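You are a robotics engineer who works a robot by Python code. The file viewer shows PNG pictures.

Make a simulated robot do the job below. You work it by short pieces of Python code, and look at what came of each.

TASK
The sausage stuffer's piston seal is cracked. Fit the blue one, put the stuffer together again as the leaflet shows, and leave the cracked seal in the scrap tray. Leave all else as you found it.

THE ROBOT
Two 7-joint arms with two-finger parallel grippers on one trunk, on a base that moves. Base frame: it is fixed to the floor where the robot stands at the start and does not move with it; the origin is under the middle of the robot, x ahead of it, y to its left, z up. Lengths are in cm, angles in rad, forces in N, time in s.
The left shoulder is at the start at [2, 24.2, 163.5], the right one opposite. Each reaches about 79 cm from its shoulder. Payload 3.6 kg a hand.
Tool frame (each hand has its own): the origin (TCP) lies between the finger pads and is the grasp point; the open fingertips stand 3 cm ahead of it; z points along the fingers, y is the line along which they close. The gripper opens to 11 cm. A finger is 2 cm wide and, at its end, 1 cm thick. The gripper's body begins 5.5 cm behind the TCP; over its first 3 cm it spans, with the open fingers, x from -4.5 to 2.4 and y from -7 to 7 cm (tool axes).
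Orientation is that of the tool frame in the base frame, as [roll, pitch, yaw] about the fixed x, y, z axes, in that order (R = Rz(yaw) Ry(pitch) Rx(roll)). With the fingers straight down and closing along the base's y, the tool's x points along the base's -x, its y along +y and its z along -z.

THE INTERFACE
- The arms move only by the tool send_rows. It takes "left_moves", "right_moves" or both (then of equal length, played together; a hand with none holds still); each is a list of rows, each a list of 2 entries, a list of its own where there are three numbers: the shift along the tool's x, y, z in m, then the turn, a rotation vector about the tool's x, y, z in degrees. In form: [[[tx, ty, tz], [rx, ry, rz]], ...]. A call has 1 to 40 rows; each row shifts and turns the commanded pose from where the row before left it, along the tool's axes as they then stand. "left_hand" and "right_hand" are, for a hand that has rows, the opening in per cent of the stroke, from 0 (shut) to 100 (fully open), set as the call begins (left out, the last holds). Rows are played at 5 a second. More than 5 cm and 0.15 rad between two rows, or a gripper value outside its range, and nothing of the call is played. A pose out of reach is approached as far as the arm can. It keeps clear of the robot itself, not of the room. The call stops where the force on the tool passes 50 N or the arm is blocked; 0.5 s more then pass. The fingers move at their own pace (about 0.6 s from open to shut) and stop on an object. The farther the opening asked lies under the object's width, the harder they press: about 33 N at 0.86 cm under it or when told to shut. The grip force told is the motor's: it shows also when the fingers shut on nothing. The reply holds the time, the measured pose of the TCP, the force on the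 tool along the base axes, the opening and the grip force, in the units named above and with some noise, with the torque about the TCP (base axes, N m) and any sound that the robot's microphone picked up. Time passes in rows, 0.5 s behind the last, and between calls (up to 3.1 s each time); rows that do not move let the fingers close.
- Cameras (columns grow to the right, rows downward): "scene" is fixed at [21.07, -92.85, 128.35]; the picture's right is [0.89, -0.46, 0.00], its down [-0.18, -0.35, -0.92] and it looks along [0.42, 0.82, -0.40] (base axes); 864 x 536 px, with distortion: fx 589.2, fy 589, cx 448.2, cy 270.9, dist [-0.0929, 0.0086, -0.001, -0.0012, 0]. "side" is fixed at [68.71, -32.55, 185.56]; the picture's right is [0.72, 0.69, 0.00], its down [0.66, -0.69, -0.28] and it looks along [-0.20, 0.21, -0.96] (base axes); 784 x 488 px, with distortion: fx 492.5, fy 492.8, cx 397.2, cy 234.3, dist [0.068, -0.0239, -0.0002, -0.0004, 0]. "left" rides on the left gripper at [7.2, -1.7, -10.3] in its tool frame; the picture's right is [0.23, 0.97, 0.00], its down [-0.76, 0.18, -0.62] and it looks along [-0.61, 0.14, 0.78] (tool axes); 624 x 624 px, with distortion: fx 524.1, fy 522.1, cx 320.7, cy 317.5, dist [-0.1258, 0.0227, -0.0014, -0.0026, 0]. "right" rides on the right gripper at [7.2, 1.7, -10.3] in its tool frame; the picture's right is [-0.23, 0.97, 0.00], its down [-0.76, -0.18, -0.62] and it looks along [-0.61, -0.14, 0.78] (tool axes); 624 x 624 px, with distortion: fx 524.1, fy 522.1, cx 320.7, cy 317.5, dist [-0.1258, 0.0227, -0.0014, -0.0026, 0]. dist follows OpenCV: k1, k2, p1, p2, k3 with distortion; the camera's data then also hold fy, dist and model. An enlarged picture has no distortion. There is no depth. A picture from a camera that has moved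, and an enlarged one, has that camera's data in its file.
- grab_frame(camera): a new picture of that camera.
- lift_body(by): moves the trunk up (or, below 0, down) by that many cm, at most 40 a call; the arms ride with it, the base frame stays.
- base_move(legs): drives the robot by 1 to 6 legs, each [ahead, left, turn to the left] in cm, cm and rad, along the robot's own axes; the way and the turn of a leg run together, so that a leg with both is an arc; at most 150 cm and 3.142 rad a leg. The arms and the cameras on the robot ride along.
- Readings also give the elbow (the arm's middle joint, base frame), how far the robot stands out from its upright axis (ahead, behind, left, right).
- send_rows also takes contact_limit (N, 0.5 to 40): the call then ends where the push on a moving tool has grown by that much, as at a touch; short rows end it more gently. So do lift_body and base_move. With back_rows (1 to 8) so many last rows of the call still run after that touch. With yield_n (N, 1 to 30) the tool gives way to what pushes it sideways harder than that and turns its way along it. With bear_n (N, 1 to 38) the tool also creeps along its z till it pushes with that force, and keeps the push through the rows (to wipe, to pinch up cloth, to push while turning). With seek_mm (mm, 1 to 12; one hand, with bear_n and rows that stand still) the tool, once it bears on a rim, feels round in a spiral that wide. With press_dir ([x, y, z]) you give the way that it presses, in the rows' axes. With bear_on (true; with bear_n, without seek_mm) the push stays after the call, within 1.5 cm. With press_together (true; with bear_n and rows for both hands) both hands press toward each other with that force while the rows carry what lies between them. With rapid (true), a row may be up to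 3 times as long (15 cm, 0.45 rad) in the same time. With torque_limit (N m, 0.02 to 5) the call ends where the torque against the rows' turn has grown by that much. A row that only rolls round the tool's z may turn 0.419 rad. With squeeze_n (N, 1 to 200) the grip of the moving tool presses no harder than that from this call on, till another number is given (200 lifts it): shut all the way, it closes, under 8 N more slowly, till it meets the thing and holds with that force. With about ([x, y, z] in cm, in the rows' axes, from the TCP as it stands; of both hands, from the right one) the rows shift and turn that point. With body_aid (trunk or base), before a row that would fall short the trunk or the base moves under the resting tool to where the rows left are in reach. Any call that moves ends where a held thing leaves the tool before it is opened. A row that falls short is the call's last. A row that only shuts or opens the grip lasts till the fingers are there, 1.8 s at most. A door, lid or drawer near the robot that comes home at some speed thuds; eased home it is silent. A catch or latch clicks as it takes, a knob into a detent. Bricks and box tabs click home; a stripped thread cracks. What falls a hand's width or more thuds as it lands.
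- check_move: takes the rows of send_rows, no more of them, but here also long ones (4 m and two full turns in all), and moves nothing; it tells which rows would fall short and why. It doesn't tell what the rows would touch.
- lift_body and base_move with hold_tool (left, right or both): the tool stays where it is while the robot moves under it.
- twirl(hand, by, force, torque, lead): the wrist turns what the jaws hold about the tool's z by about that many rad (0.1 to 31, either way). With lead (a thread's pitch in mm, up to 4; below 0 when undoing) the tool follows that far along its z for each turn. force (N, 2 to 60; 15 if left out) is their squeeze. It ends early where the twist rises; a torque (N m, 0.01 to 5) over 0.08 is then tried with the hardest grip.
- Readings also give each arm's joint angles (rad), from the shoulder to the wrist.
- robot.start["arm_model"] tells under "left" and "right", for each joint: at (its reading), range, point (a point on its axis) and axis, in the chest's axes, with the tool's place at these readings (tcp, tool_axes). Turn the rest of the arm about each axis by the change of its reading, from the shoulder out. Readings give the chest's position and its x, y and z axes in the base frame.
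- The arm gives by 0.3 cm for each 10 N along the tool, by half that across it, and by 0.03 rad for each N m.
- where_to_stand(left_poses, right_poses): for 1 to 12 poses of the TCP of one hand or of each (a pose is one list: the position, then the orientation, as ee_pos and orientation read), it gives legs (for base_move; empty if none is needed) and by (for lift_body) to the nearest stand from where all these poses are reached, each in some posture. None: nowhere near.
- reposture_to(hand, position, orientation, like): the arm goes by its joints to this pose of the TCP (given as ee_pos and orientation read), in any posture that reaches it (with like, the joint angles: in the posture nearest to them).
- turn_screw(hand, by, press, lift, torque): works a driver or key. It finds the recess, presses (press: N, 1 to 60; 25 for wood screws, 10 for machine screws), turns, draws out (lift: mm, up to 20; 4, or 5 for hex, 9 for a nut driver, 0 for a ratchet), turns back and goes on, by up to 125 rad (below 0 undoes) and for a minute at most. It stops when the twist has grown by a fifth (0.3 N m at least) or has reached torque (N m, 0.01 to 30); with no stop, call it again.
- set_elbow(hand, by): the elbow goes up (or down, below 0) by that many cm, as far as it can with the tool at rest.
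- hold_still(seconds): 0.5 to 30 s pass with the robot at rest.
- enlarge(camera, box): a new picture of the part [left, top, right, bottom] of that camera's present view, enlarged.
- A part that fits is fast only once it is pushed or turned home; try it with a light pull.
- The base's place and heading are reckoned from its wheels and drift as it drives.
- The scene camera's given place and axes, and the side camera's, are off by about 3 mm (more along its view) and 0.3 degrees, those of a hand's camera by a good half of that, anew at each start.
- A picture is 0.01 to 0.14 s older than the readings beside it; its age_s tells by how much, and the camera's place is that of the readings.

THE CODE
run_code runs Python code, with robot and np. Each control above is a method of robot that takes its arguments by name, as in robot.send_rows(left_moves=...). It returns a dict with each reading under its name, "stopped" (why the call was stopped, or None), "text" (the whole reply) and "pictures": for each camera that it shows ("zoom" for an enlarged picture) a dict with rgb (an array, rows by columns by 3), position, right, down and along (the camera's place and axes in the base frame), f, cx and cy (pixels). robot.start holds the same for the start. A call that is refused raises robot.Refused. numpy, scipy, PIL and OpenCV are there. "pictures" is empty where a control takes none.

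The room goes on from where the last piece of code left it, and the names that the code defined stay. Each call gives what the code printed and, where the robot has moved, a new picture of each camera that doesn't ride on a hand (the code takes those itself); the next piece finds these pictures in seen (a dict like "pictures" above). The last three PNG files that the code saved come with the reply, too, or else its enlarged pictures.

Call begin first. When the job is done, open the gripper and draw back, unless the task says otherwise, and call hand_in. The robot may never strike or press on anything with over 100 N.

Request:
begin()

```text
The code runs in /workdir/runs/start0.
t: 0.0
left_ee_pos: [39.71, 10.63, 120.07]
left_orientation: [-3.141, 0.001, 3.141]
left_contact_force: [0.7, 0.3, 0.1]
left_wrist_torque: [-0.01, 0.0, 0.0]
left_gripper_width: 11.02
left_finger_force: 0.1
left_joint angles: [0.269, -0.096, -0.333, 1.552, 0.857, -2.325, 1.203]
left_elbow: [12.88, 19.97, 134.23]
right_ee_pos: [37.08, -17.68, 118.31]
right_orientation: [3.14, -0.001, -3.142]
right_contact_force: [-1.1, 0.1, -0.1]
right_wrist_torque: [0.01, -0.01, 0.01]
right_gripper_width: 11.0
right_finger_force: 0.1
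right_joint angles: [0.127, -0.059, -0.147, 1.688, 0.799, -2.297, 0.981]
right_elbow: [8.58, -21.99, 132.84]
trunk travel left (down, up): [-74.8, 1.5]
robot x, y, heading: [-0.07, -0.05, 0.003]
stands out: [45.4, 27.0, 30.0, 29.8]
chest position: [0.1, -0.02, 163.62]
chest axes: [[1.0, 0.0, 0.0], [0.0, 1.0, 0.0], [0.0, 0.0, 1.0]]
at 0 s; pictures: scene, side
```

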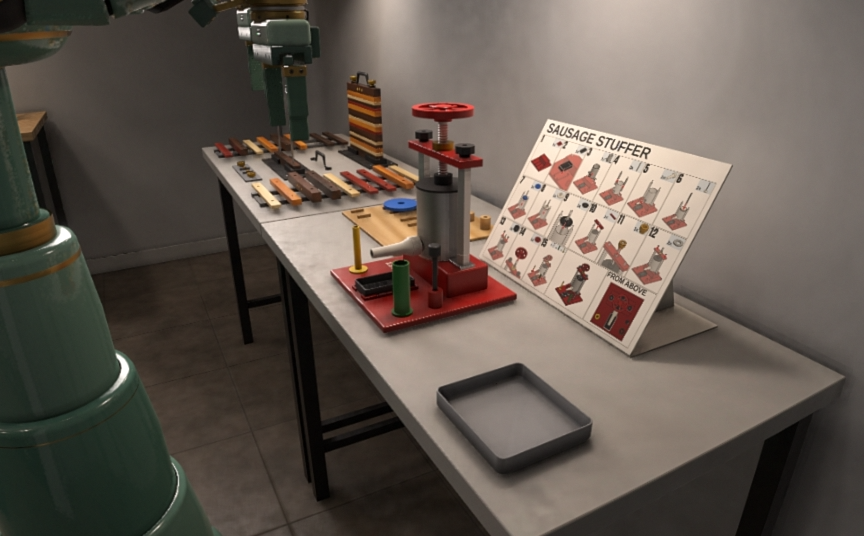

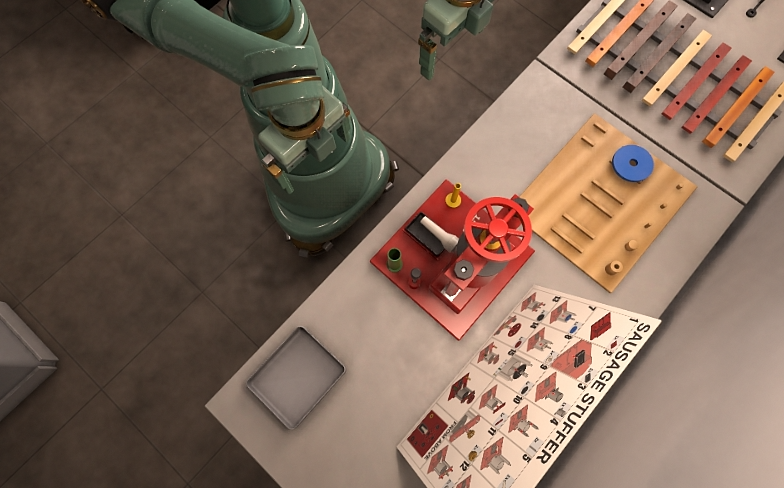

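```python
from PIL import Image
import cv2, os
def save(p,name):
    Image.fromarray(np.asarray(p['rgb']).astype(np.uint8)).save(name)
r=robot.enlarge(camera='scene',box=[470,110,740,360]); save(r['pictures']['zoom'],'a.png'); print(r['text'])
r=robot.enlarge(camera='scene',box=[320,80,530,340]); save(r['pictures']['zoom'],'b.png')
r=robot.enlarge(camera='side',box=[360,100,710,350]); save(r['pictures']['zoom'],'c.png')
print(robot.start.keys()); print(robot.start['arm_model'])
```

```text
2.09 times; it has an f, cx and cy of its own
dict_keys(['stopped', 'text', 't', 'left_ee_pos', 'left_orientation', 'left_contact_force', 'left_wrist_torque', 'left_gripper_width', 'left_finger_force', 'left_joint angles', 'left_elbow', 'right_ee_pos', 'right_orientation', 'right_contact_force', 'right_wrist_torque', 'right_gripper_width', 'right_finger_force', 'right_joint angles', 'right_elbow', 'trunk travel left (down, up)', 'robot x, y, heading', 'stands out', 'chest position', 'chest axes', 'pictures', 'arm_model'])
{'left': {'at': [0.26913, -0.09564, -0.33283, 1.5509, 0.85696, -2.32408, 1.20288], 'range': [[-1.15192, 2.96706], [-0.40143, 2.56563], [-2.56563, 2.56563], [0.03491, 2.51327], [-2.86234, 2.86234], [-2.86234, 2.86234], [-3.00197, 3.00197]], 'point': [[1.95, 17.37, 0.03], [1.95, 24.17, 0.03], [4.43, 23.28, -8.96], [12.85, 20.24, -29.09], [21.94, 16.97, -29.48], [39.72, 10.56, -24.34], [39.71, 10.56, -29.84]], 'axis': [[0.0, -1.0, 0.0], [0.9639, 0.0, 0.2662], [-0.265, 0.0956, 0.9595], [-0.339, -0.9408, 0.0001], [-0.9078, 0.3271, -0.2625], [-0.8079, -0.3115, 0.5003], [0.0003, -0.0001, 1.0]], 'slides': [False, False, False, False, False, False, False], 'tcp': [39.71, 10.57, -43.34], 'tool_axes': [[-1.0, 0.0, 0.0003], [0.0, 1.0, 0.0001], [-0.0003, 0.0001, -1.0]]}, 'right':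 {'at': [0.12671, -0.05882, -0.14608, 1.68704, 0.79866, -2.29755, 0.98157], 'range': [[-1.15192, 2.96706], [-0.40143, 2.56563], [-2.56563, 2.56563], [0.03491, 2.51327], [-2.86234, 2.86234], [-2.86234, 2.86234], [-3.00197, 3.00197]], 'point': [[1.95, -17.36, 0.03], [1.95, -24.17, 0.03], [3.13, -23.62, -9.24], [8.75, -21.91, -30.48], [18.29, -20.43, -31.02], [37.07, -17.73, -26.17], [37.07, -17.74, -31.67]], 'axis': [[0.0, -1.0, 0.0], [-0.992, 0.0, -0.1266], [0.1264, 0.0587, -0.9902], [0.1517, -0.9877, -0.0392], [0.959, 0.1374, 0.2477], [0.7198, -0.4813, -0.5003], [-0.0003, -0.0002, -1.0]], 'slides': [False, False, False, False, False, False, False], 'tcp': [37.07, -17.74, -45.17], 'tool_axes': [[-1.0, 0.0, 0.0003], [0.0, 1.0, -0.0002], [-0.0003, -0.0002, -1.0]]}}
at 0 s; pictures: a.png, b.png, c.png
```

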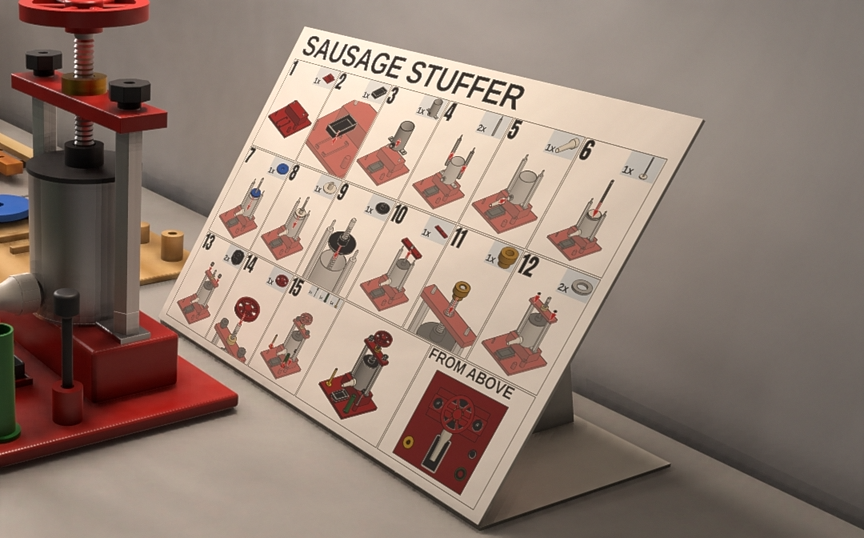

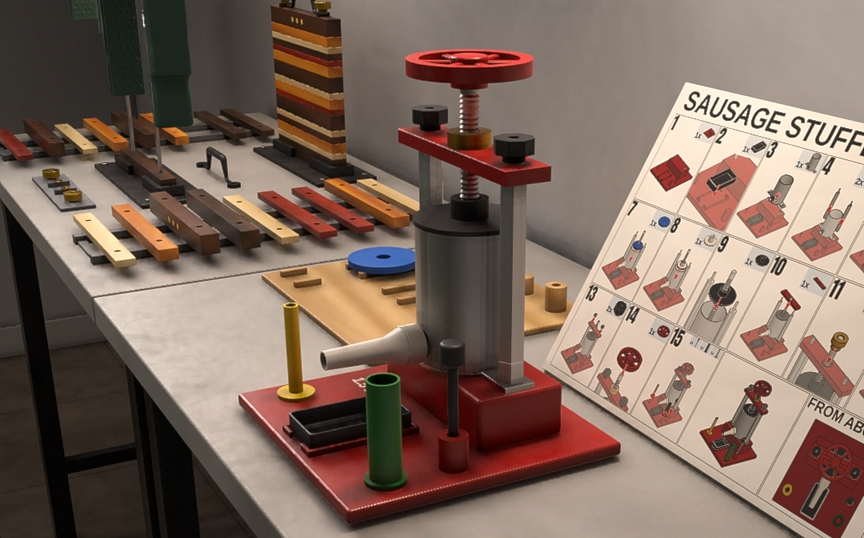

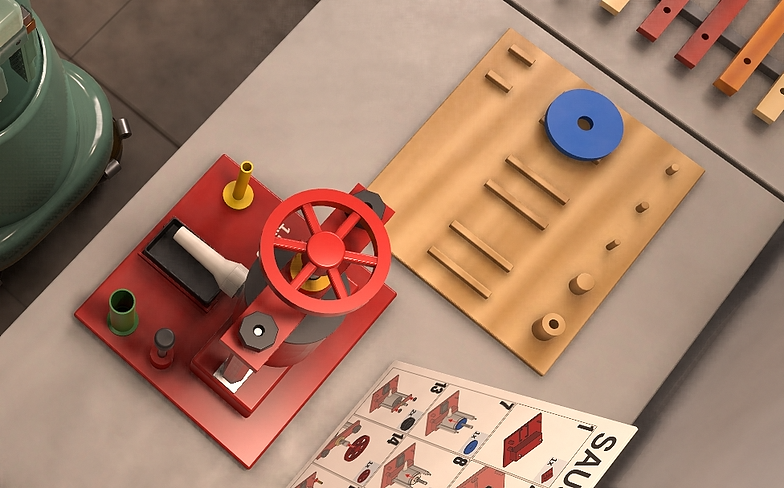

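```python
r=robot.enlarge(camera='scene',box=[515,130,635,210]); save(r['pictures']['zoom'],'a.png'); print(r['text'])
r=robot.enlarge(camera='scene',box=[590,145,720,245]); save(r['pictures']['zoom'],'b.png')
r=robot.enlarge(camera='scene',box=[485,175,615,285]); save(r['pictures']['zoom'],'c.png')
```

```text
6.56 times; it has an f, cx and cy of its own
at 0 s; pictures: a.png, b.png, c.png
```

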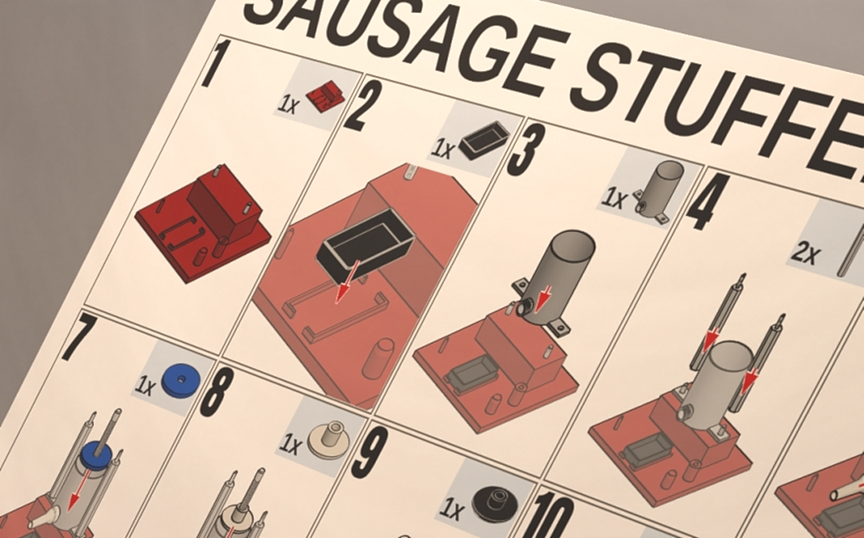

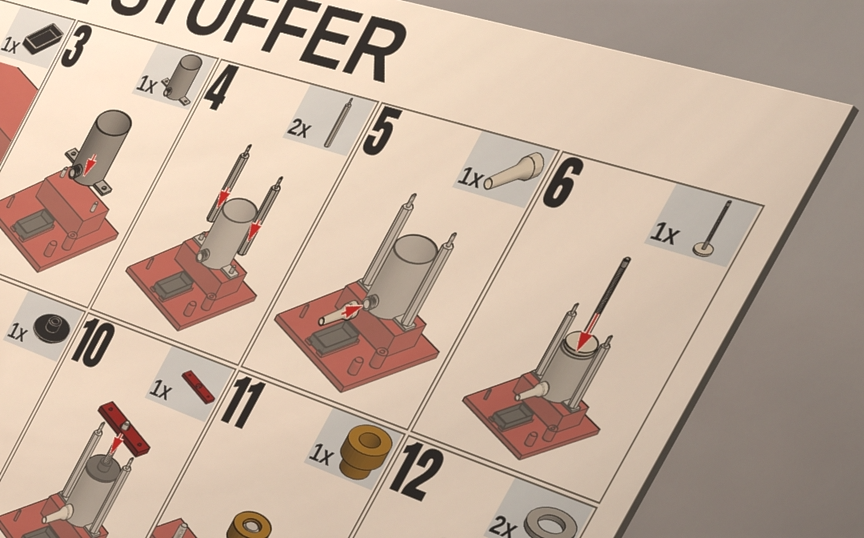

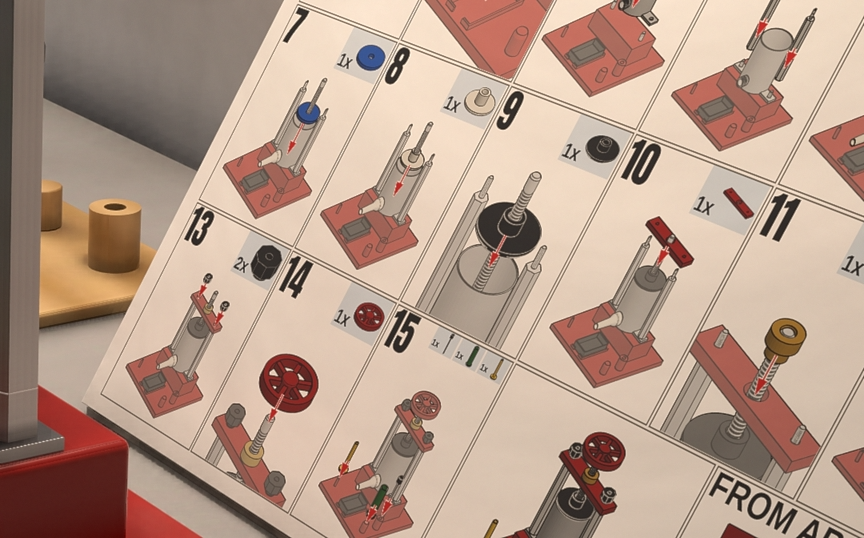

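```python
r=robot.enlarge(camera='scene',box=[565,200,700,300]); save(r['pictures']['zoom'],'a.png'); print(r['text'])
r=robot.enlarge(camera='scene',box=[540,250,670,350]); save(r['pictures']['zoom'],'b.png')
r=robot.enlarge(camera='side',box=[390,280,670,488]); save(r['pictures']['zoom'],'c.png')
```

```text
5.27 times; it has an f, cx and cy of its own
at 0 s; pictures: a.png, b.png, c.png
```

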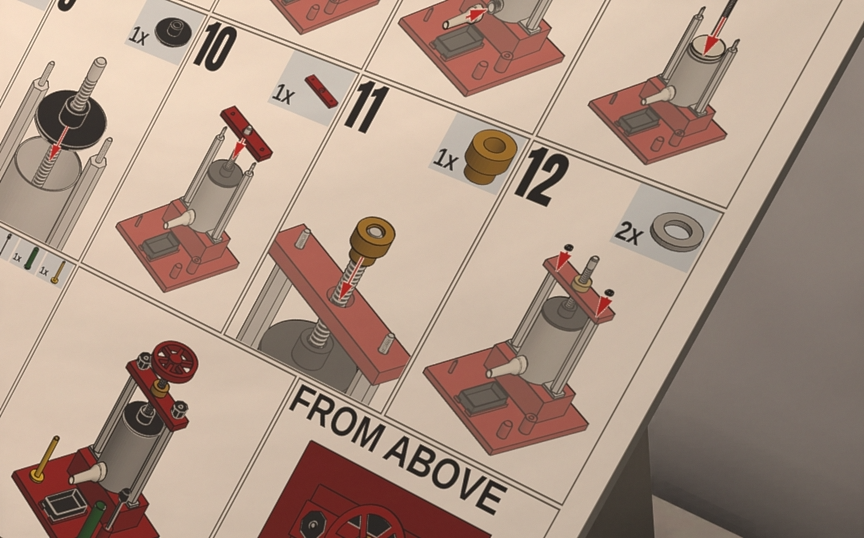

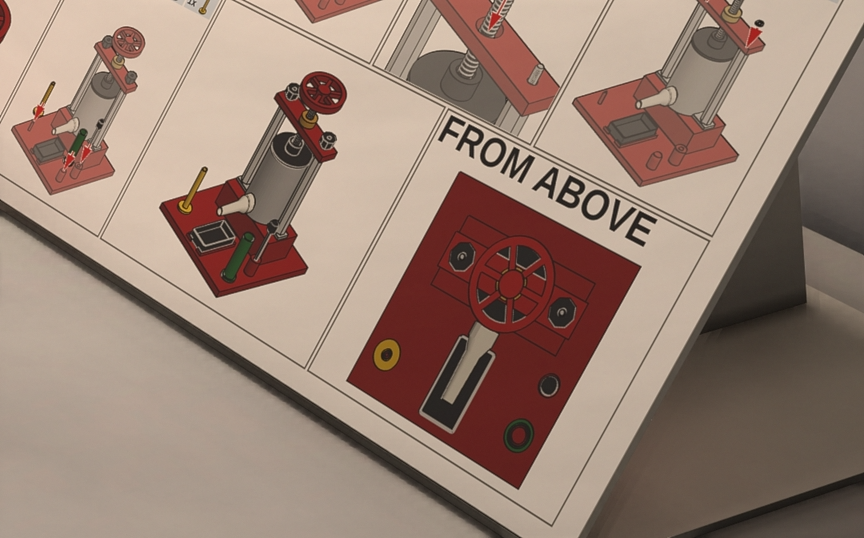

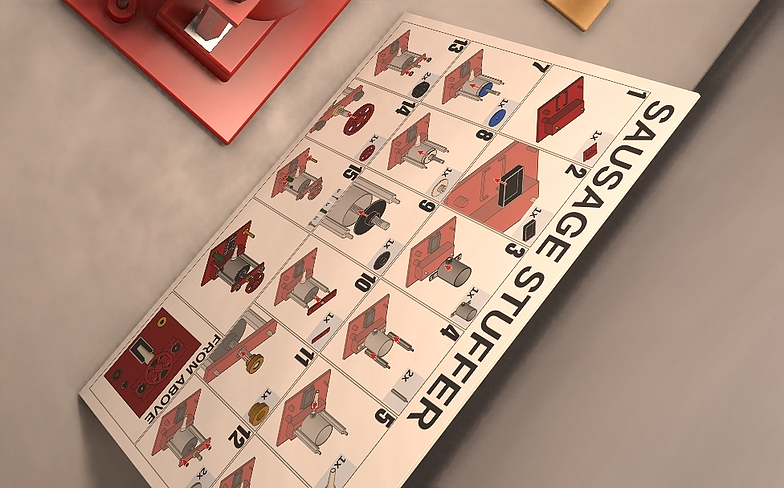

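```python
from scipy.spatial.transform import Rotation as Rot
S=robot.start
for k,p in S['pictures'].items(): print(k,{a:(b if a!='rgb' else b.shape) for a,b in p.items()})
r=robot.grab_frame(camera='left'); print(r.keys()); p=r['pictures']['left']; save(p,'a.png'); print({a:(b if a!='rgb' else b.shape) for a,b in p.items()})
r=robot.grab_frame(camera='right'); p=r['pictures']['right']; save(p,'b.png'); print({a:(b if a!='rgb' else b.shape) for a,b in p.items()})
r=robot.enlarge(camera='side',box=[520,100,710,300]); p=r['pictures']['zoom']; save(p,'c.png');print({a:(b if a!='rgb' else b.shape) for a,b in p.items()})
```

```text
scene {'position': array([ 21.07, -92.85, 128.35]), 'right': array([ 0.8878, -0.4601,  0.    ]), 'down': array([-0.1824, -0.3519, -0.9181]), 'along': array([ 0.4224,  0.8151, -0.3964]), 'f': 589.2, 'cx': 448.2, 'cy': 270.9, 'fy': 589.0, 'dist': array([-0.0929,  0.0086, -0.001 , -0.0012,  0.    ]), 'model': 'radial', 'age_s': 0.046, 'rgb': (536, 864, 3)}
right {'position': array([ 30.02, -16.06, 128.83]), 'right': array([2.268e-01, 9.739e-01, 2.000e-04]), 'down': array([ 0.7608, -0.1772,  0.6243]), 'along': array([ 0.608 , -0.1415, -0.7812]), 'f': 524.1, 'cx': 320.7, 'cy': 317.5, 'fy': 522.1, 'dist': array([-0.1258,  0.0227, -0.0014, -0.0026,  0.    ]), 'model': 'radial', 'age_s': 0.026, 'rgb': (624, 624, 3)}
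left {'position': array([ 32.44,   8.93, 130.32]), 'right': array([-0.2277,  0.9737, -0.0011]), 'down': array([0.762 , 0.1789, 0.6224]), 'along': array([ 0.6062,  0.1409, -0.7826]), 'f': 524.1, 'cx': 320.7, 'cy': 317.5, 'fy': 522.1, 'dist': array([-0.1258,  0.0227, -0.0014, -0.0026,  0.    ]), 'model': 'radial', 'age_s': 0.021, 'rgb': (624, 624, 3)}
side {'position': array([ 68.71, -32.55, 185.56]), 'right': array([0.7216, 0.6923, 0.    ]), 'down': array([ 0.6637, -0.6918, -0.2844]), 'along': array([-0.1969,  0.2052, -0.9587]), 'f': 492.5, 'cx': 397.2, 'cy': 234.3, 'fy': 492.8, 'dist': array([ 0.068 , -0.0239, -0.0002, -0.0004,  0.    ]), 'model': 'radial', 'age_s': 0.085, 'rgb': (488, 784, 3)}
dict_keys(['stopped', 'text', 'taken', 'pictures'])
{'position': array([ 32.44,   8.93, 130.32]), 'right': array([-0.2277,  0.9737, -0.0011]), 'down': array([0.762 , 0.1789, 0.6224]), 'along': array([ 0.6062,  0.1409, -0.7826]), 'f': 524.1, 'cx': 320.7, 'cy': 317.5, 'fy': 522.1, 'dist': array([-0.1258,  0.0227, -0.0014, -0.0026,  0.    ]), 'model': 'radial', 'age_s': 0.021, 'rgb': (624, 624, 3)}
{'position': array([ 30.02, -16.06, 128.83]), 'right': array([2.268e-01, 9.739e-01, 2.000e-04]), 'down': array([ 0.7608, -0.1772,  0.6243]), 'along': array([ 0.608 , -0.1415, -0.7812]), 'f': 524.1, 'cx': 320.7, 'cy': 317.5, 'fy': 522.1, 'dist': array([-0.1258,  0.0227, -0.0014, -0.0026,  0.    ]), 'model': 'radial', 'age_s': 0.026, 'rgb': (624, 624, 3)}
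{'position': array([ 68.71, -32.55, 185.56]), 'right': array([0.7216, 0.6923, 0.    ]), 'down': array([ 0.6637, -0.6918, -0.2844]), 'along': array([-0.1969,  0.2052, -0.9587]), 'f': 1212.8, 'cx': -134.7, 'cy': 327.5, 'age_s': 0.085, 'rgb': (488, 784, 3)}
at 0 s; pictures: a.png, b.png, c.png
```

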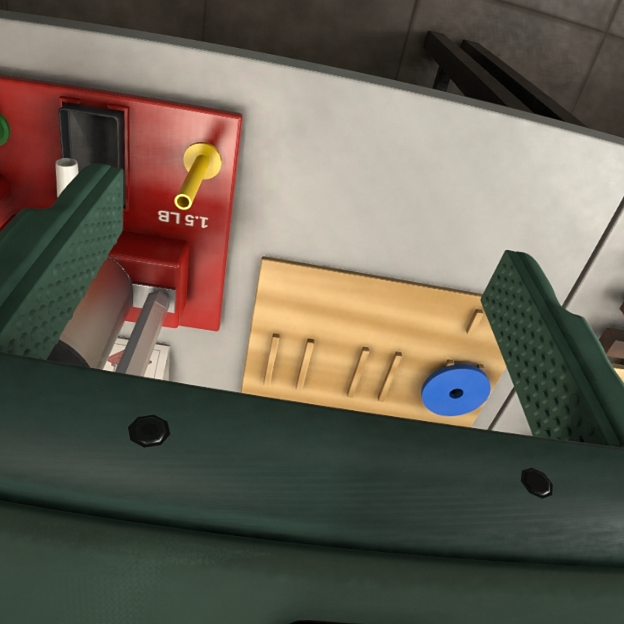

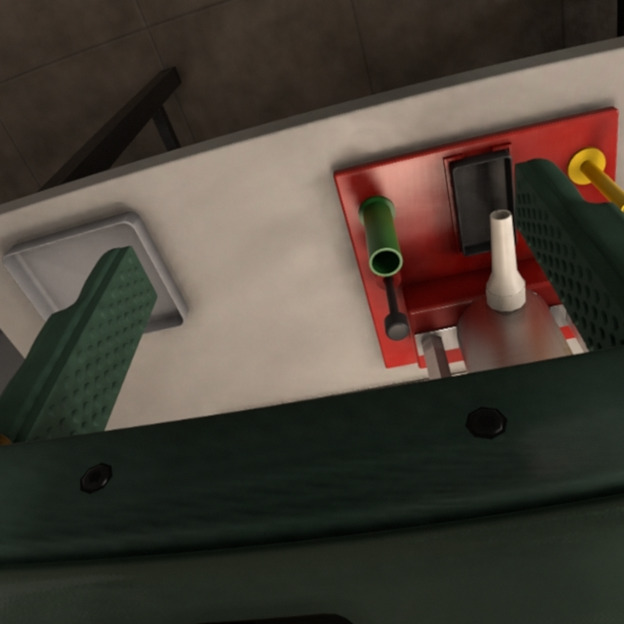

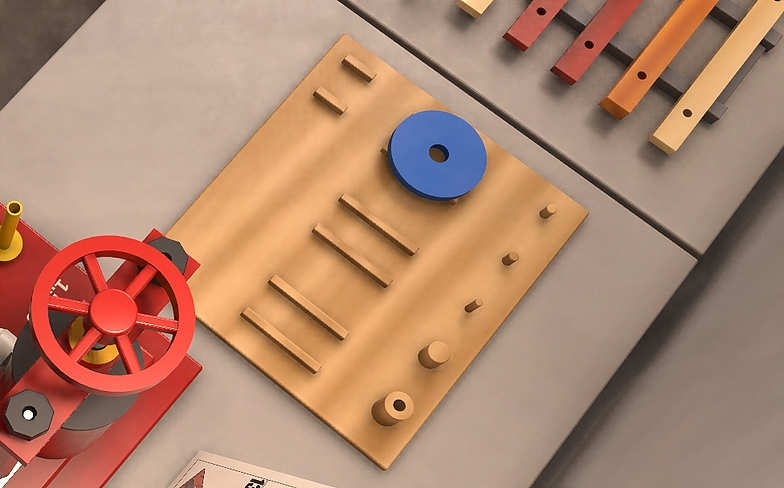

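```python
def KD(p):
    K=np.array([[p['f'],0,p['cx']],[0,p.get('fy',p['f']),p['cy']],[0,0,1.]])
    return K,np.array(p.get('dist',np.zeros(5)),float)
def Rc(p): return np.array([p['right'],p['down'],p['along']],float).T
def ray(p,u,v):
    K,D=KD(p)
    n=cv2.undistortPointsIter(np.array([[[u,v]]],float),K,D,None,None,(cv2.TERM_CRITERIA_COUNT|cv2.TERM_CRITERIA_EPS,50,1e-9))[0,0]
    d=Rc(p)@np.array([n[0],n[1],1.]); return np.array(p['position'],float),d/np.linalg.norm(d)
def proj(p,X):
    K,D=KD(p); X=np.atleast_2d(np.array(X,float)); Xc=(X-p['position'])@Rc(p)
    uv,_=cv2.projectPoints(Xc,np.zeros(3),np.zeros(3),K,D); uv=uv[:,0]
    return uv[0] if len(uv)==1 else uv
def onz(p,u,v,z):
    o,d=ray(p,u,v); return o+d*(z-o[2])/d[2]
def tri(*obs):
    A=np.zeros((3,3));b=np.zeros(3);rs=[]
    for p,u,v in obs:
        o,d=ray(p,u,v);M=np.eye(3)-np.outer(d,d);A+=M;b+=M@o;rs.append((o,d))
    X=np.linalg.solve(A,b)
    return X,[float(np.round(np.linalg.norm(np.cross(X-o,d)),2)) for o,d in rs]
def zoom(cam,box,name=None):
    p=robot.enlarge(camera=cam,box=[int(round(b)) for b in box])['pictures']['zoom']
    if name: save(p,name)
    return p
def grab(cam,name=None):
    p=robot.grab_frame(camera=cam)['pictures'][cam]
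    if name: save(p,name)
    return p
np.set_printoptions(precision=2,suppress=True)
P0=S['pictures']
zs1=zoom('scene',[385,90,515,200],'a.png')
zd1=zoom('side',[435,185,555,300],'b.png')
zs2=zoom('scene',[335,180,505,260],'c.png')
```

```text
at 0 s; pictures: a.png, b.png, c.png
```

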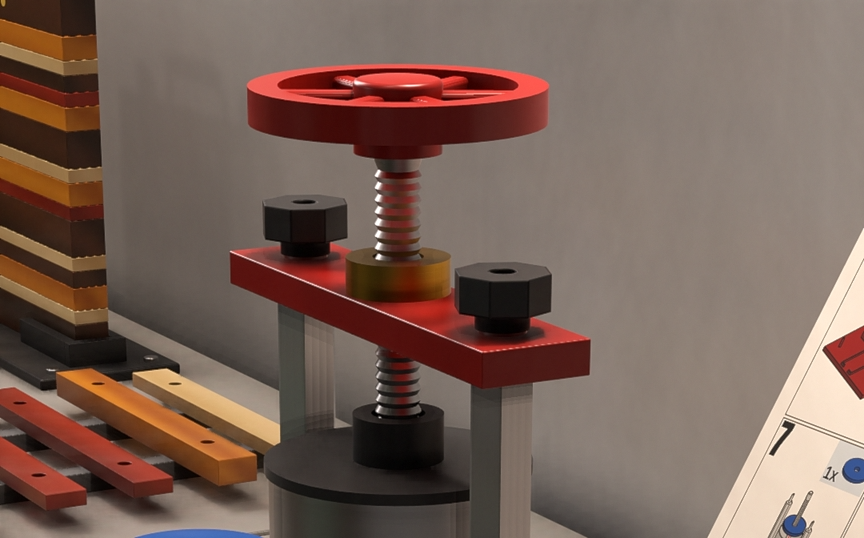

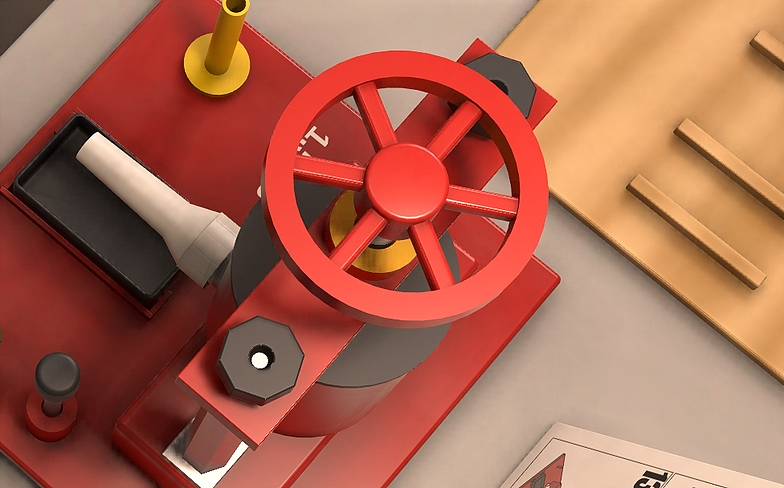

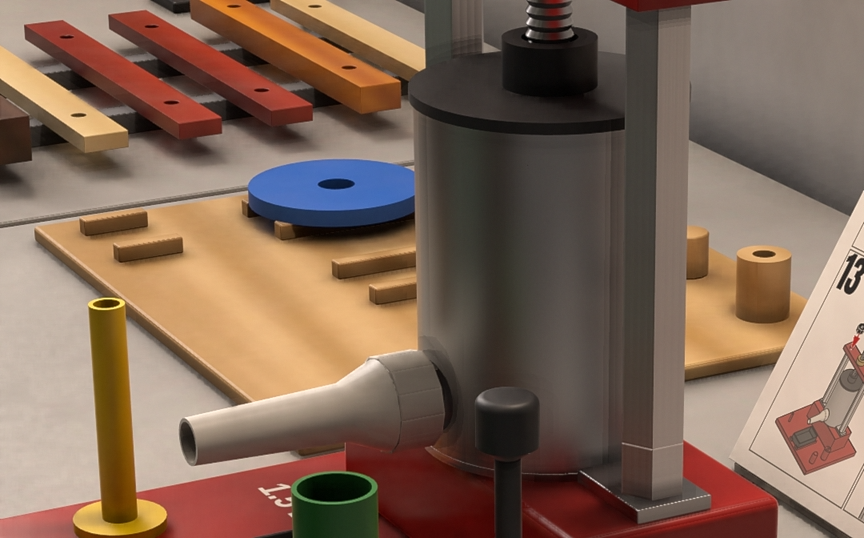

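```python
zd2=zoom('side',[520,100,710,300])
print('wheel top',tri((zs1,398,80),(zd1,407,181)))
print('knobR top',tri((zs1,503,270),(zd1,260,357)))
print('bar corner near-left',tri((zs1,482,352),(zd1,177,377)))
print('bar corner near-right',tri((zs1,591,338),(zd1,255,447)))
print('bar corner far-left',tri((zs1,230,251),(zd1,477,38)))
print('blue',tri((zs2,336,184),(zd2,439,153)))
print('socket',tri((zs2,763,254),(zd2,399,405)))
print('yellow',tri((zs2,107,303),(zd1,236,4)))
print('board corner',tri((zs2,35,228),(zd2,344,34)))
print('pricker',tri((zs2,507,395),(zd1,57,372)))
zoom('scene',[448,135,484,165],'a.png');zoom('scene',[408,122,444,150],'b.png');zoom('scene',[660,215,700,255],'c.png')
```

```text
wheel top (array([ 64.63,  -6.52, 115.47]), [0.23, 0.23])
knobR top (array([ 64.82, -13.5 , 110.4 ]), [0.22, 0.22])
bar corner near-left (array([ 62.94, -15.7 , 108.4 ]), [0.18, 0.18])
bar corner near-right (array([ 66.84, -15.69, 108.44]), [0.21, 0.21])
bar corner far-left (array([ 62.36,   2.47, 108.51]), [0.21, 0.21])
blue (array([74.23, 35.36, 86.72]), [0.29, 0.29])
socket (array([85.28, 13.9 , 87.73]), [0.3, 0.3])
yellow (array([51.88,  2.5 , 94.28]), [0.16, 0.16])
board corner (array([60.72, 40.2 , 85.12]), [0.24, 0.24])
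pricker (array([ 58.1 , -16.46,  96.14]), [0.19, 0.19])
at 0 s; pictures: a.png, b.png, c.png
```

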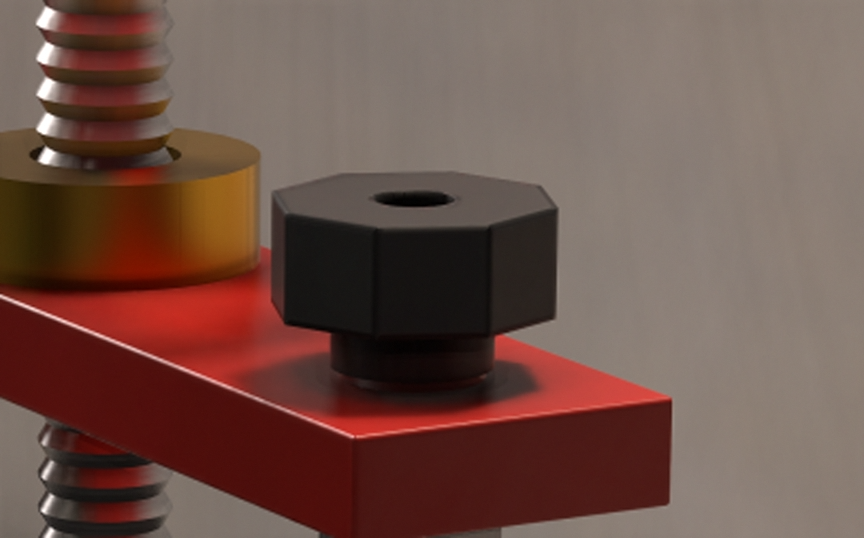

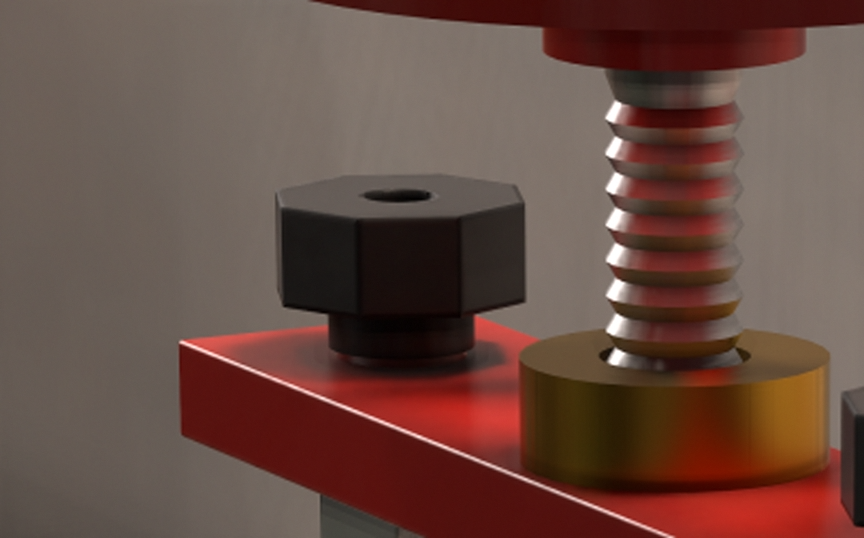

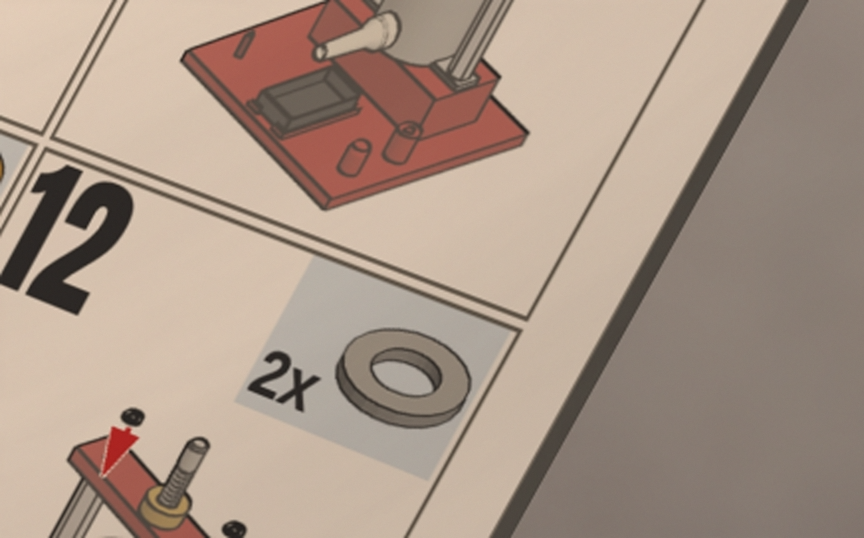

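```python
sc,sd=P0['scene'],P0['side']
print('table corner',tri((sc,262,222),(sd,538,59)))
print('table far corner',tri((sc,846,378),(sd,205,406)))
for uv in [(205,406),(538,59),(745,204),(380,217)]: print(uv,onz(sd,*uv,84.3))
print('tray',[onz(sd,*uv,87) for uv in [(300,326),(346,369),(293,430),(246,386)]])
print('tray',[onz(sc,*uv,87) for uv in [(436,390),(520,362),(594,422),(500,463)]])
for n,uv in dict(c1=(344,34),c2=(589,212),c3=(386,469),sock=(399,405),peg=(437,351),p3=(478,302),p4=(513,257),p5=(551,209),r1a=(245,311),r1b=(319,368),r2a=(274,278),r2b=(346,333),r3a=(317,227),r3b=(390,282),r4a=(343,197),r4b=(416,250),s1a=(317,90),s1b=(345,109),s2a=(347,58),s2b=(375,77)).items(): print(n,onz(zd2,*uv,86))
print('leaflet',tri((sc,548,120),(sd,661,320)),tri((sc,481,256),(sd,535,285)),tri((sc,631,357),(sd,396,447)))
print('leg',onz(sc,322,498,0),onz(sc,248,343,0))
D=[np.pi,0,np.pi]
print(robot.where_to_stand(left_poses=[[85,14,92]+D,[85,36,92]+D,[62,36,90]+D,[64.6,-6.5,130]+D,[64.6,-6.5,112]+D],right_poses=[[64.6,-6.5,135]+D,[64.6,-6.5,112]+D,[56,-50,90]+D])['text'])
```

```text
table corner (array([42.2 , 43.08, 84.57]), [0.09, 0.09])
table far corner (array([ 54.75, -66.3 , 104.73]), [11.87, 11.87])
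(205, 406) [ 45.09 -61.09  84.3 ]
(538, 59) [42.04 43.34 84.3 ]
(745, 204) [96.67 45.19 84.3 ]
(380, 217) [ 42.52 -10.64  84.3 ]
tray [array([ 47.69, -38.29,  87.  ]), array([ 60.05, -37.73,  87.  ]), array([ 60.67, -51.96,  87.  ]), array([ 48.55, -52.85,  87.  ])]
tray [array([ 47.1 , -39.42,  87.  ]), array([ 59.64, -38.84,  87.  ]), array([ 59.98, -53.26,  87.  ]), array([ 47.16, -53.95,  87.  ])]
c1 [60.58 39.71 86.  ]
c2 [86.93 40.57 86.  ]
c3 [87.82  9.78 86.  ]
sock [85.33 14.91 86.  ]
peg [84.83 20.95 86.  ]
p3 [84.77 26.96 86.  ]
p4 [84.55 32.45 86.  ]
p5 [84.35 38.49 86.  ]
r1a [70.79 12.43 86.  ]
r1b [78.5  12.81 86.  ]
r2a [70.73 16.51 86.  ]
r2b [78.26 16.86 86.  ]
r3a [70.5  22.85 86.  ]
r3b [78.2  23.18 86.  ]
r4a [70.42 26.7  86.  ]
r4b [78.06 27.13 86.  ]
s1a [62.3  33.44 86.  ]
s1b [65.3  33.68 86.  ]
s2a [62.29 37.93 86.  ]
s2b [65.31 38.15 86.  ]
leaflet (array([ 91.09,   0.94, 110.35]), [0.33, 0.33]) (array([76.36,  0.56, 84.84]), [0.4, 0.4]) (array([ 76.85, -41.34,  84.13]), [0.26, 0.26])
leg [47.7  38.85  0.  ] [ 44.89 140.98   0.  ]
legs: [[30.0, 7.5, 0.0], [0.0, 0.0, -0.262]]
by: -40.0
at 0 s; pictures: scene, side
```

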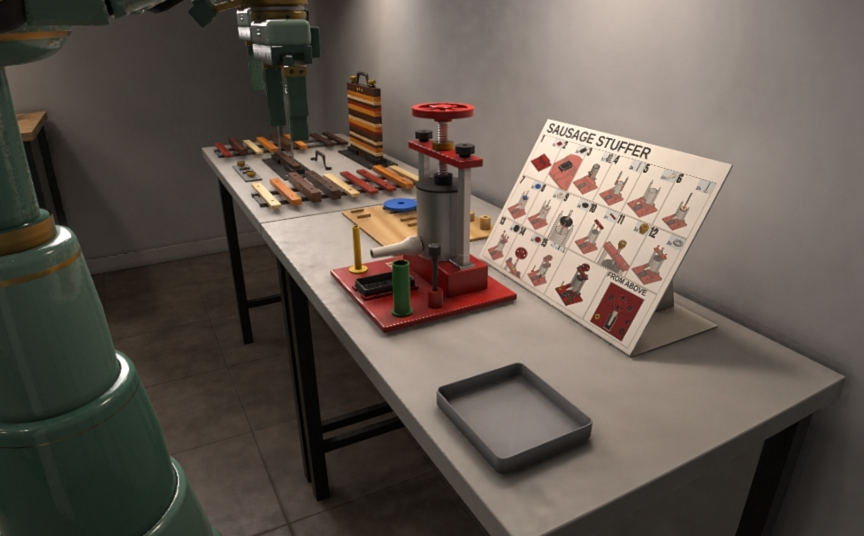

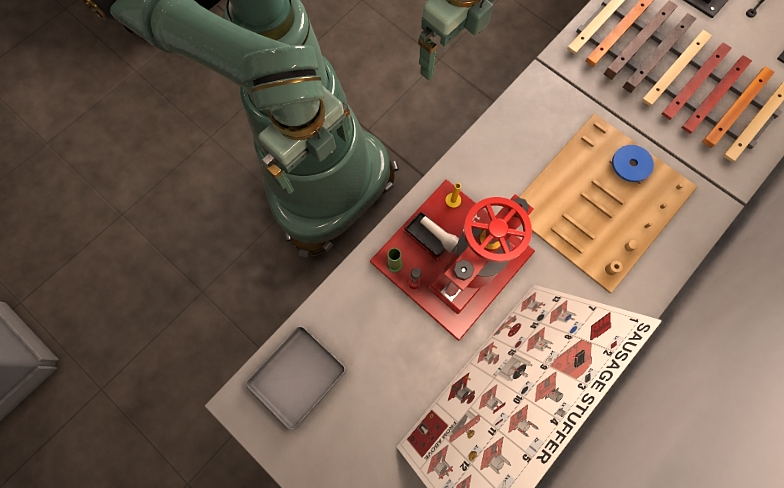

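```python
AM=S['arm_model']
def fk(h,q,chest=None,axes=None,all=False):
    m=AM[h]; R=np.eye(3); t=np.zeros(3); pts=[]
    for i in range(7):
        a=np.array(m['axis'][i],float);a/=np.linalg.norm(a);p=np.array(m['point'][i],float)
        pts.append(R@p+t)
        Ri=Rot.from_rotvec(a*(q[i]-m['at'][i])).as_matrix()
        t=R@(p-Ri@p)+t; R=R@Ri
    P=R@np.array(m['tcp'])+t; RT=R@np.array(m['tool_axes']).T
    if chest is not None:
        A=np.array(axes,float).T; P=A@P+chest; RT=A@RT; pts=[A@x+chest for x in pts]
    return (P,RT,pts) if all else (P,RT)
from scipy.optimize import least_squares
def ik(h,P,R,q0,chest,axes,marg=0.06):
    rg=np.array(AM[h]['range']);lo,hi=rg[:,0]+marg,rg[:,1]-marg
    q0=np.clip(np.array(q0,float),lo+1e-3,hi-1e-3)
    def f(q):
        p,r=fk(h,q,np.array(chest),axes)
        return np.r_[p-P,20*Rot.from_matrix(r@R.T).as_rotvec(),0.02*(q-q0)]
    s=least_squares(f,q0,bounds=(lo,hi),max_nfev=60)
    return s.x,np.linalg.norm(s.fun[:6])
LAST=dict(S)
def upd(r):
    LAST.update({k:v for k,v in r.items() if k not in('pictures',)}); return r
def pose(h,r=None):
    r=r or LAST
    return np.array(r[h+'_ee_pos'],float),Rot.from_euler('xyz',r[h+'_orientation']).as_matrix()
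def RR(yaw=0,tilt=0,roll=0):
    # fingers down, camera toward robot at yaw=0; tilt>0 swings the fingers forward (about closing axis); roll about the tool z; all degrees
    R0=np.diag([-1.,1,-1])
    return Rot.from_euler('z',yaw,degrees=True).as_matrix()@Rot.from_euler('y',-tilt,degrees=True).as_matrix()@R0@Rot.from_euler('z',roll,degrees=True).as_matrix()
def eul(R): return Rot.from_matrix(R).as_euler('xyz').tolist()
def rows_between(P0,R0,P1,R1,step=3.0,astep=0.12,nmin=1):
    rv=Rot.from_matrix(R0.T@R1).as_rotvec(); d=np.array(P1,float)-P0
    n=int(max(nmin,np.ceil(np.linalg.norm(d)/step-1e-6),np.ceil(np.linalg.norm(rv)/astep-1e-6)))
    rows=[];R=R0.copy();dR=Rot.from_rotvec(rv/n).as_matrix()
    for i in range(n):
        rows.append([(R.T@d/n/100).tolist(),np.degrees(rv/n).tolist()]); R=R@dR
    return rows
Z=[[0,0,0],[0,0,0]]
def brief(r,h):
    P,R=pose(h,r)
    rv=Rot.from_matrix(R@RR().T).as_euler('xyz',degrees=True)
    print(f"{h[0].upper()} t={r['t']:.0f} P={P} ang={rv} F={np.array(r[h+'_contact_force'])} T={np.array(r[h+'_wrist_torque'])} w={r[h+'_gripper_width']} gf={r[h+'_finger_force']} stop={r['stopped']}")
    known=('t:','left_','right_','trunk travel','robot x','stands out','chest ')
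    ex=[l for l in r['text'].split('\n') if l.strip() and not l.startswith(known)]
    if ex: print('   ',' | '.join(ex))
r=upd(robot.hold_still(seconds=0.5)); print(r['text'])
for i in range(3):
    r=upd(robot.hold_still(seconds=0.5)); brief(r,'left'); brief(r,'right')
print(fk('left',LAST['left_joint angles'],np.array(LAST['chest position']),LAST['chest axes']))
PL,RL=pose('left');PR,RRr=pose('right')
a=rows_between(PL,RL,[39,18,132],RR(),nmin=6);b=rows_between(PR,RRr,[37,-20,132],RR(),nmin=6)
r=upd(robot.send_rows(left_moves=a,right_moves=b)); print(r['text'])
```

```text
t: 0.5
left_ee_pos: [39.71, 10.64, 120.06]
left_orientation: [-3.141, 0.001, 3.141]
left_contact_force: [-0.5, 0.4, -0.8]
left_mean force: [0.26, -0.18, 0.06]
left_wrist_torque: [0.01, -0.01, 0.04]
left_gripper_width: 11.02
left_finger_force: 0.3
left_joint angles: [0.269, -0.096, -0.333, 1.552, 0.857, -2.325, 1.203]
left_elbow: [12.88, 19.97, 134.23]
right_ee_pos: [37.08, -17.68, 118.31]
right_orientation: [3.14, -0.001, -3.142]
right_contact_force: [0.9, 0.0, -0.2]
right_mean force: [0.24, -0.09, 0.02]
right_wrist_torque: [-0.01, 0.02, -0.02]
right_gripper_width: 11.0
right_finger_force: 0.0
right_joint angles: [0.127, -0.059, -0.147, 1.688, 0.799, -2.297, 0.981]
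right_elbow: [8.58, -21.99, 132.84]
trunk travel left (down, up): [-74.8, 1.5]
robot x, y, heading: [-0.07, -0.05, 0.003]
stands out: [45.4, 27.0, 30.0, 29.8]
chest position: [0.1, -0.02, 163.62]
chest axes: [[1.0, 0.0, 0.0], [0.0, 1.0, 0.0], [0.0, 0.0, 1.0]]
L t=1 P=[ 39.71  10.63 120.07] ang=[-0.03 -0.06 -0.03] F=[-0.6 -0.2  0.5] T=[ 0.06 -0.01 -0.01] w=11.02 gf=0.0 stop=None
R t=1 P=[ 37.08 -17.69 118.31] ang=[ 0.09  0.06 -0.02] F=[1.  0.6 0.5] T=[ 0.02 -0.01  0.  ] w=11.0 gf=0.1 stop=None
L t=2 P=[ 39.71  10.63 120.07] ang=[-0.03 -0.06 -0.03] F=[-0.3  0.3  0.1] T=[-0.02  0.    0.03] w=11.02 gf=0.1 stop=None
R t=2 P=[ 37.08 -17.68 118.31] ang=[ 0.09  0.06 -0.02] F=[-0.5  0.2  0. ] T=[0.   0.01 0.01] w=11.0 gf=0.1 stop=None
L t=2 P=[ 39.71  10.63 120.07] ang=[-0.03 -0.06 -0.03] F=[-0.5 -0.8 -0.6] T=[0.   0.   0.02] w=11.02 gf=0.0 stop=None
R t=2 P=[ 37.08 -17.68 118.31] ang=[ 0.09  0.06 -0.02] F=[-0.2 -0.2  0.3] T=[-0.03 -0.01  0.  ] w=11.0 gf=0.1 stop=None
(array([ 39.81,  10.54, 120.31]), array([[-1.,  0.,  0.],
       [ 0.,  1.,  0.],
       [-0.,  0., -1.]]))
t: 5.9
left_ee_pos: [39.24, 17.95, 132.06]
left_orientation: [-3.139, 0.001, 3.141]
left_contact_force: [0.5, -0.8, -0.4]
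left_wrist_torque: [0.01, -0.02, 0.02]
left_gripper_width: 11.02
left_finger_force: 0.1
left_joint angles: [0.826, 0.654, -1.028, 1.901, 1.819, -2.211, 1.815]
left_elbow: [22.47, 40.86, 146.72]
right_ee_pos: [37.01, -20.22, 131.97]
right_orientation: [3.14, -0.001, -3.142]
right_contact_force: [0.0, -0.5, 0.1]
right_wrist_torque: [-0.02, -0.01, 0.02]
right_gripper_width: 11.0
right_finger_force: 0.0
right_joint angles: [0.761, 0.74, -0.993, 2.004, 1.819, -2.208, 1.819]
right_elbow: [19.92, -43.46, 146.74]
left joints allow a turn about the tool's z of: [5.061, -1.222]
right joints allow a turn about the tool's z of: [1.222, -5.061]
trunk travel left (down, up): [-74.8, 1.5]
robot x, y, heading: [-0.07, -0.05, 0.003]
stands out: [44.7, 27.0, 48.6, 50.8]
chest position: [-0.02, 0.04, 163.56]
chest axes: [[1.0, 0.0, 0.0001], [0.0, 1.0, -0.0002], [-0.0001, 0.0002, 1.0]]
at 6 s; pictures: scene, side
```

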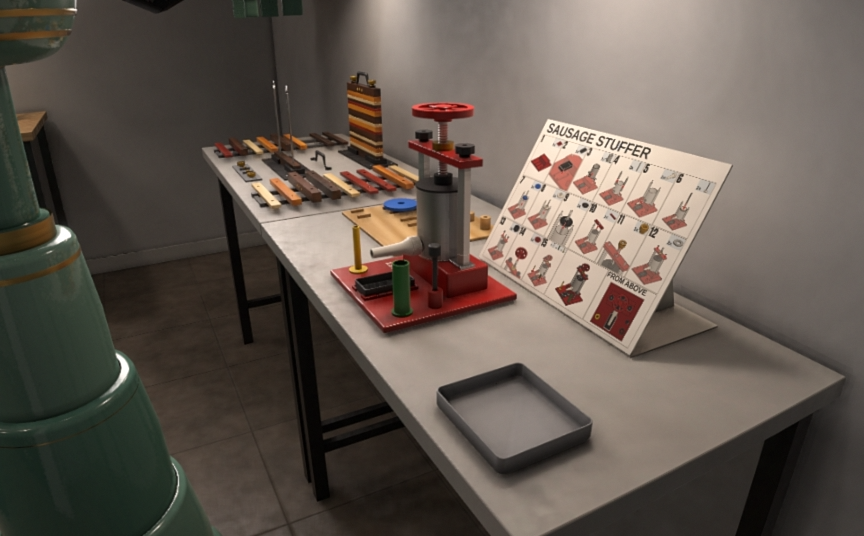

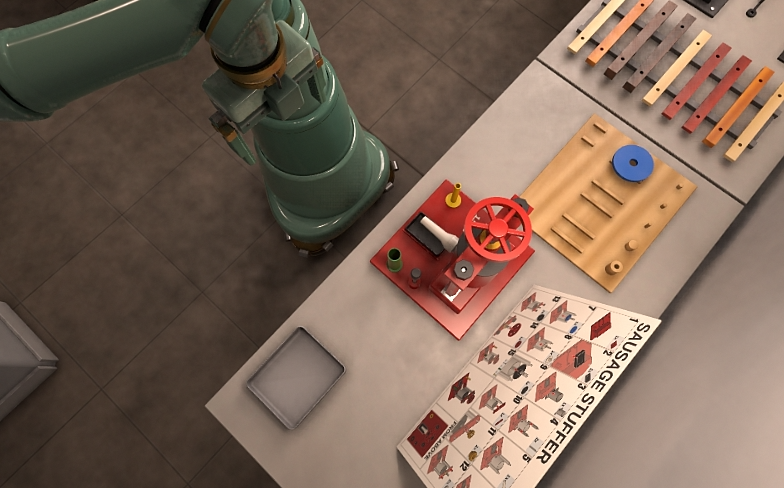

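```python
sc=seen['scene']
for uv in [(12,130),(38,205),(52,225),(80,250),(100,300),(116,355),(135,375),(155,420),(172,460),(195,495),(215,530)]:
    o,d=ray(sc,*uv); t=-(o[:2]@d[:2])/(d[:2]@d[:2]); X=o+t*d; print(uv,X,np.linalg.norm(X[:2]).round(1))
zoom('scene',[200,230,480,520],'a.png')
```

```text
(12, 130) [  4.23   0.76 116.19] 4.3
(38, 205) [  5.05   0.86 105.6 ] 5.1
(52, 225) [  6.13   0.98 102.43] 6.2
(80, 250) [ 8.88  1.15 98.04] 9.0
(100, 300) [ 9.84  1.18 89.65] 9.9
(116, 355) [10.05  1.18 79.81] 10.1
(135, 375) [12.02  1.16 75.48] 12.1
(155, 420) [13.24  1.1  66.02] 13.3
(172, 460) [14.25  1.04 56.9 ] 14.3
(195, 495) [16.52  0.8  47.81] 16.5
(215, 530) [18.43  0.52 38.12] 18.4
at 6 s; pictures: a.png
```

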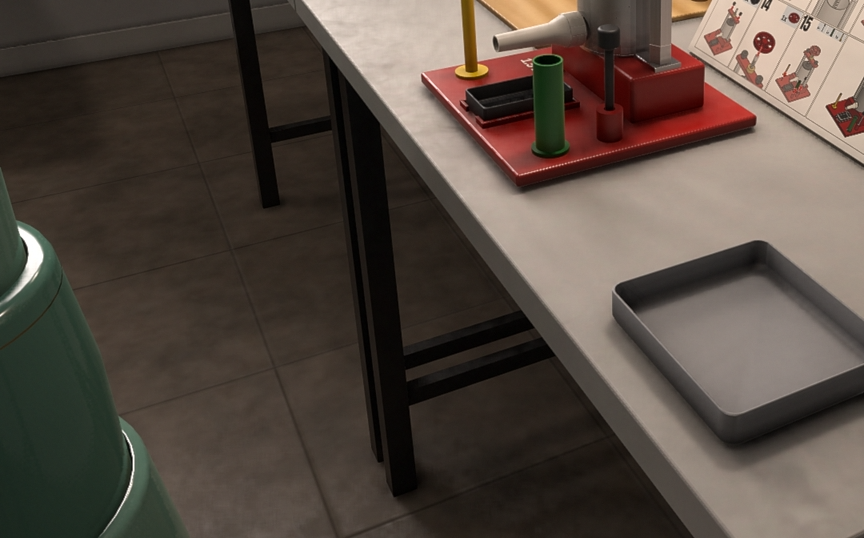

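```python
rng=np.random.default_rng(0)
def reach(h,P,R,chest,axes=np.eye(3),q0=None,tries=3):
    q0=q0 if q0 is not None else LAST[h+'_joint angles']
    best=None
    for k in range(tries):
        q,e=ik(h,np.array(P,float),R,np.array(q0)+(rng.normal(0,0.5,7) if k else 0),chest,axes)
        if best is None or e<best[1]: best=(q,e)
        if e<0.1: break
    return best
tests=[('left',[64.6,-6.5,130],RR()),('right',[64.6,-6.5,130],RR()),('right',[64.6,-6.5,112],RR()),('left',[64.6,-6.5,112],RR()),('left',[74.2,35.4,88],RR()),('left',[74.2,14.5,88],RR()),('left',[50,25,87],RR()),('right',[54,-46,90],RR()),('right',[55,-30,87],RR()),
 ('left',[64.6,-6.5,104],RR(0,45)),('right',[64.6,-6.5,104],RR(0,45)),('left',[64.6,-6.5,120],RR(0,45)),('left',[74.2,14.5,88],RR(0,45)),('left',[74.2,14.5,112],RR(0,45)),('left',[74.2,14.5,88],RR(0,45,180)),('left',[74.2,14.5,112],RR(0,45,180)),('left',[74.2,35.4,88],RR(0,45))]
for bx in (18,22):
  for cz in (150,140,130):
    print(bx,cz,[round(float(reach(h,P,R,[bx,0,cz])[1]),1) for h,P,R in tests])
```

```text
18 150 [0.0, 0.0, 0.0, 0.0, 8.2, 8.0, 0.0, 0.0, 0.0, 0.0, 0.0, 0.0, 3.9, 0.0, 3.9, 0.0, 4.1]
18 140 [0.0, 0.0, 0.0, 0.0, 3.3, 3.1, 0.0, 0.0, 0.0, 0.0, 0.0, 0.0, 0.0, 0.0, 0.0, 0.0, 0.0]
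18 130 [0.0, 0.0, 0.0, 0.0, 0.0, 0.0, 0.0, 0.0, 0.0, 0.0, 0.0, 0.0, 0.0, 0.0, 0.0, 0.0, 0.0]
22 150 [0.0, 0.0, 0.0, 0.0, 5.7, 5.5, 0.0, 0.0, 0.0, 0.0, 0.0, 0.0, 1.4, 0.0, 1.4, 0.0, 1.7]
22 140 [0.0, 0.0, 0.0, 0.0, 0.7, 0.5, 0.0, 0.0, 0.0, 0.0, 0.0, 0.0, 0.0, 0.0, 0.0, 0.0, 0.0]
22 130 [0.0, 0.0, 0.0, 0.0, 0.0, 0.0, 0.0, 0.0, 0.0, 0.0, 0.0, 0.0, 0.0, 0.0, 0.0, 8.6, 0.0]
at 6 s; pictures: none, as the robot has not moved
```

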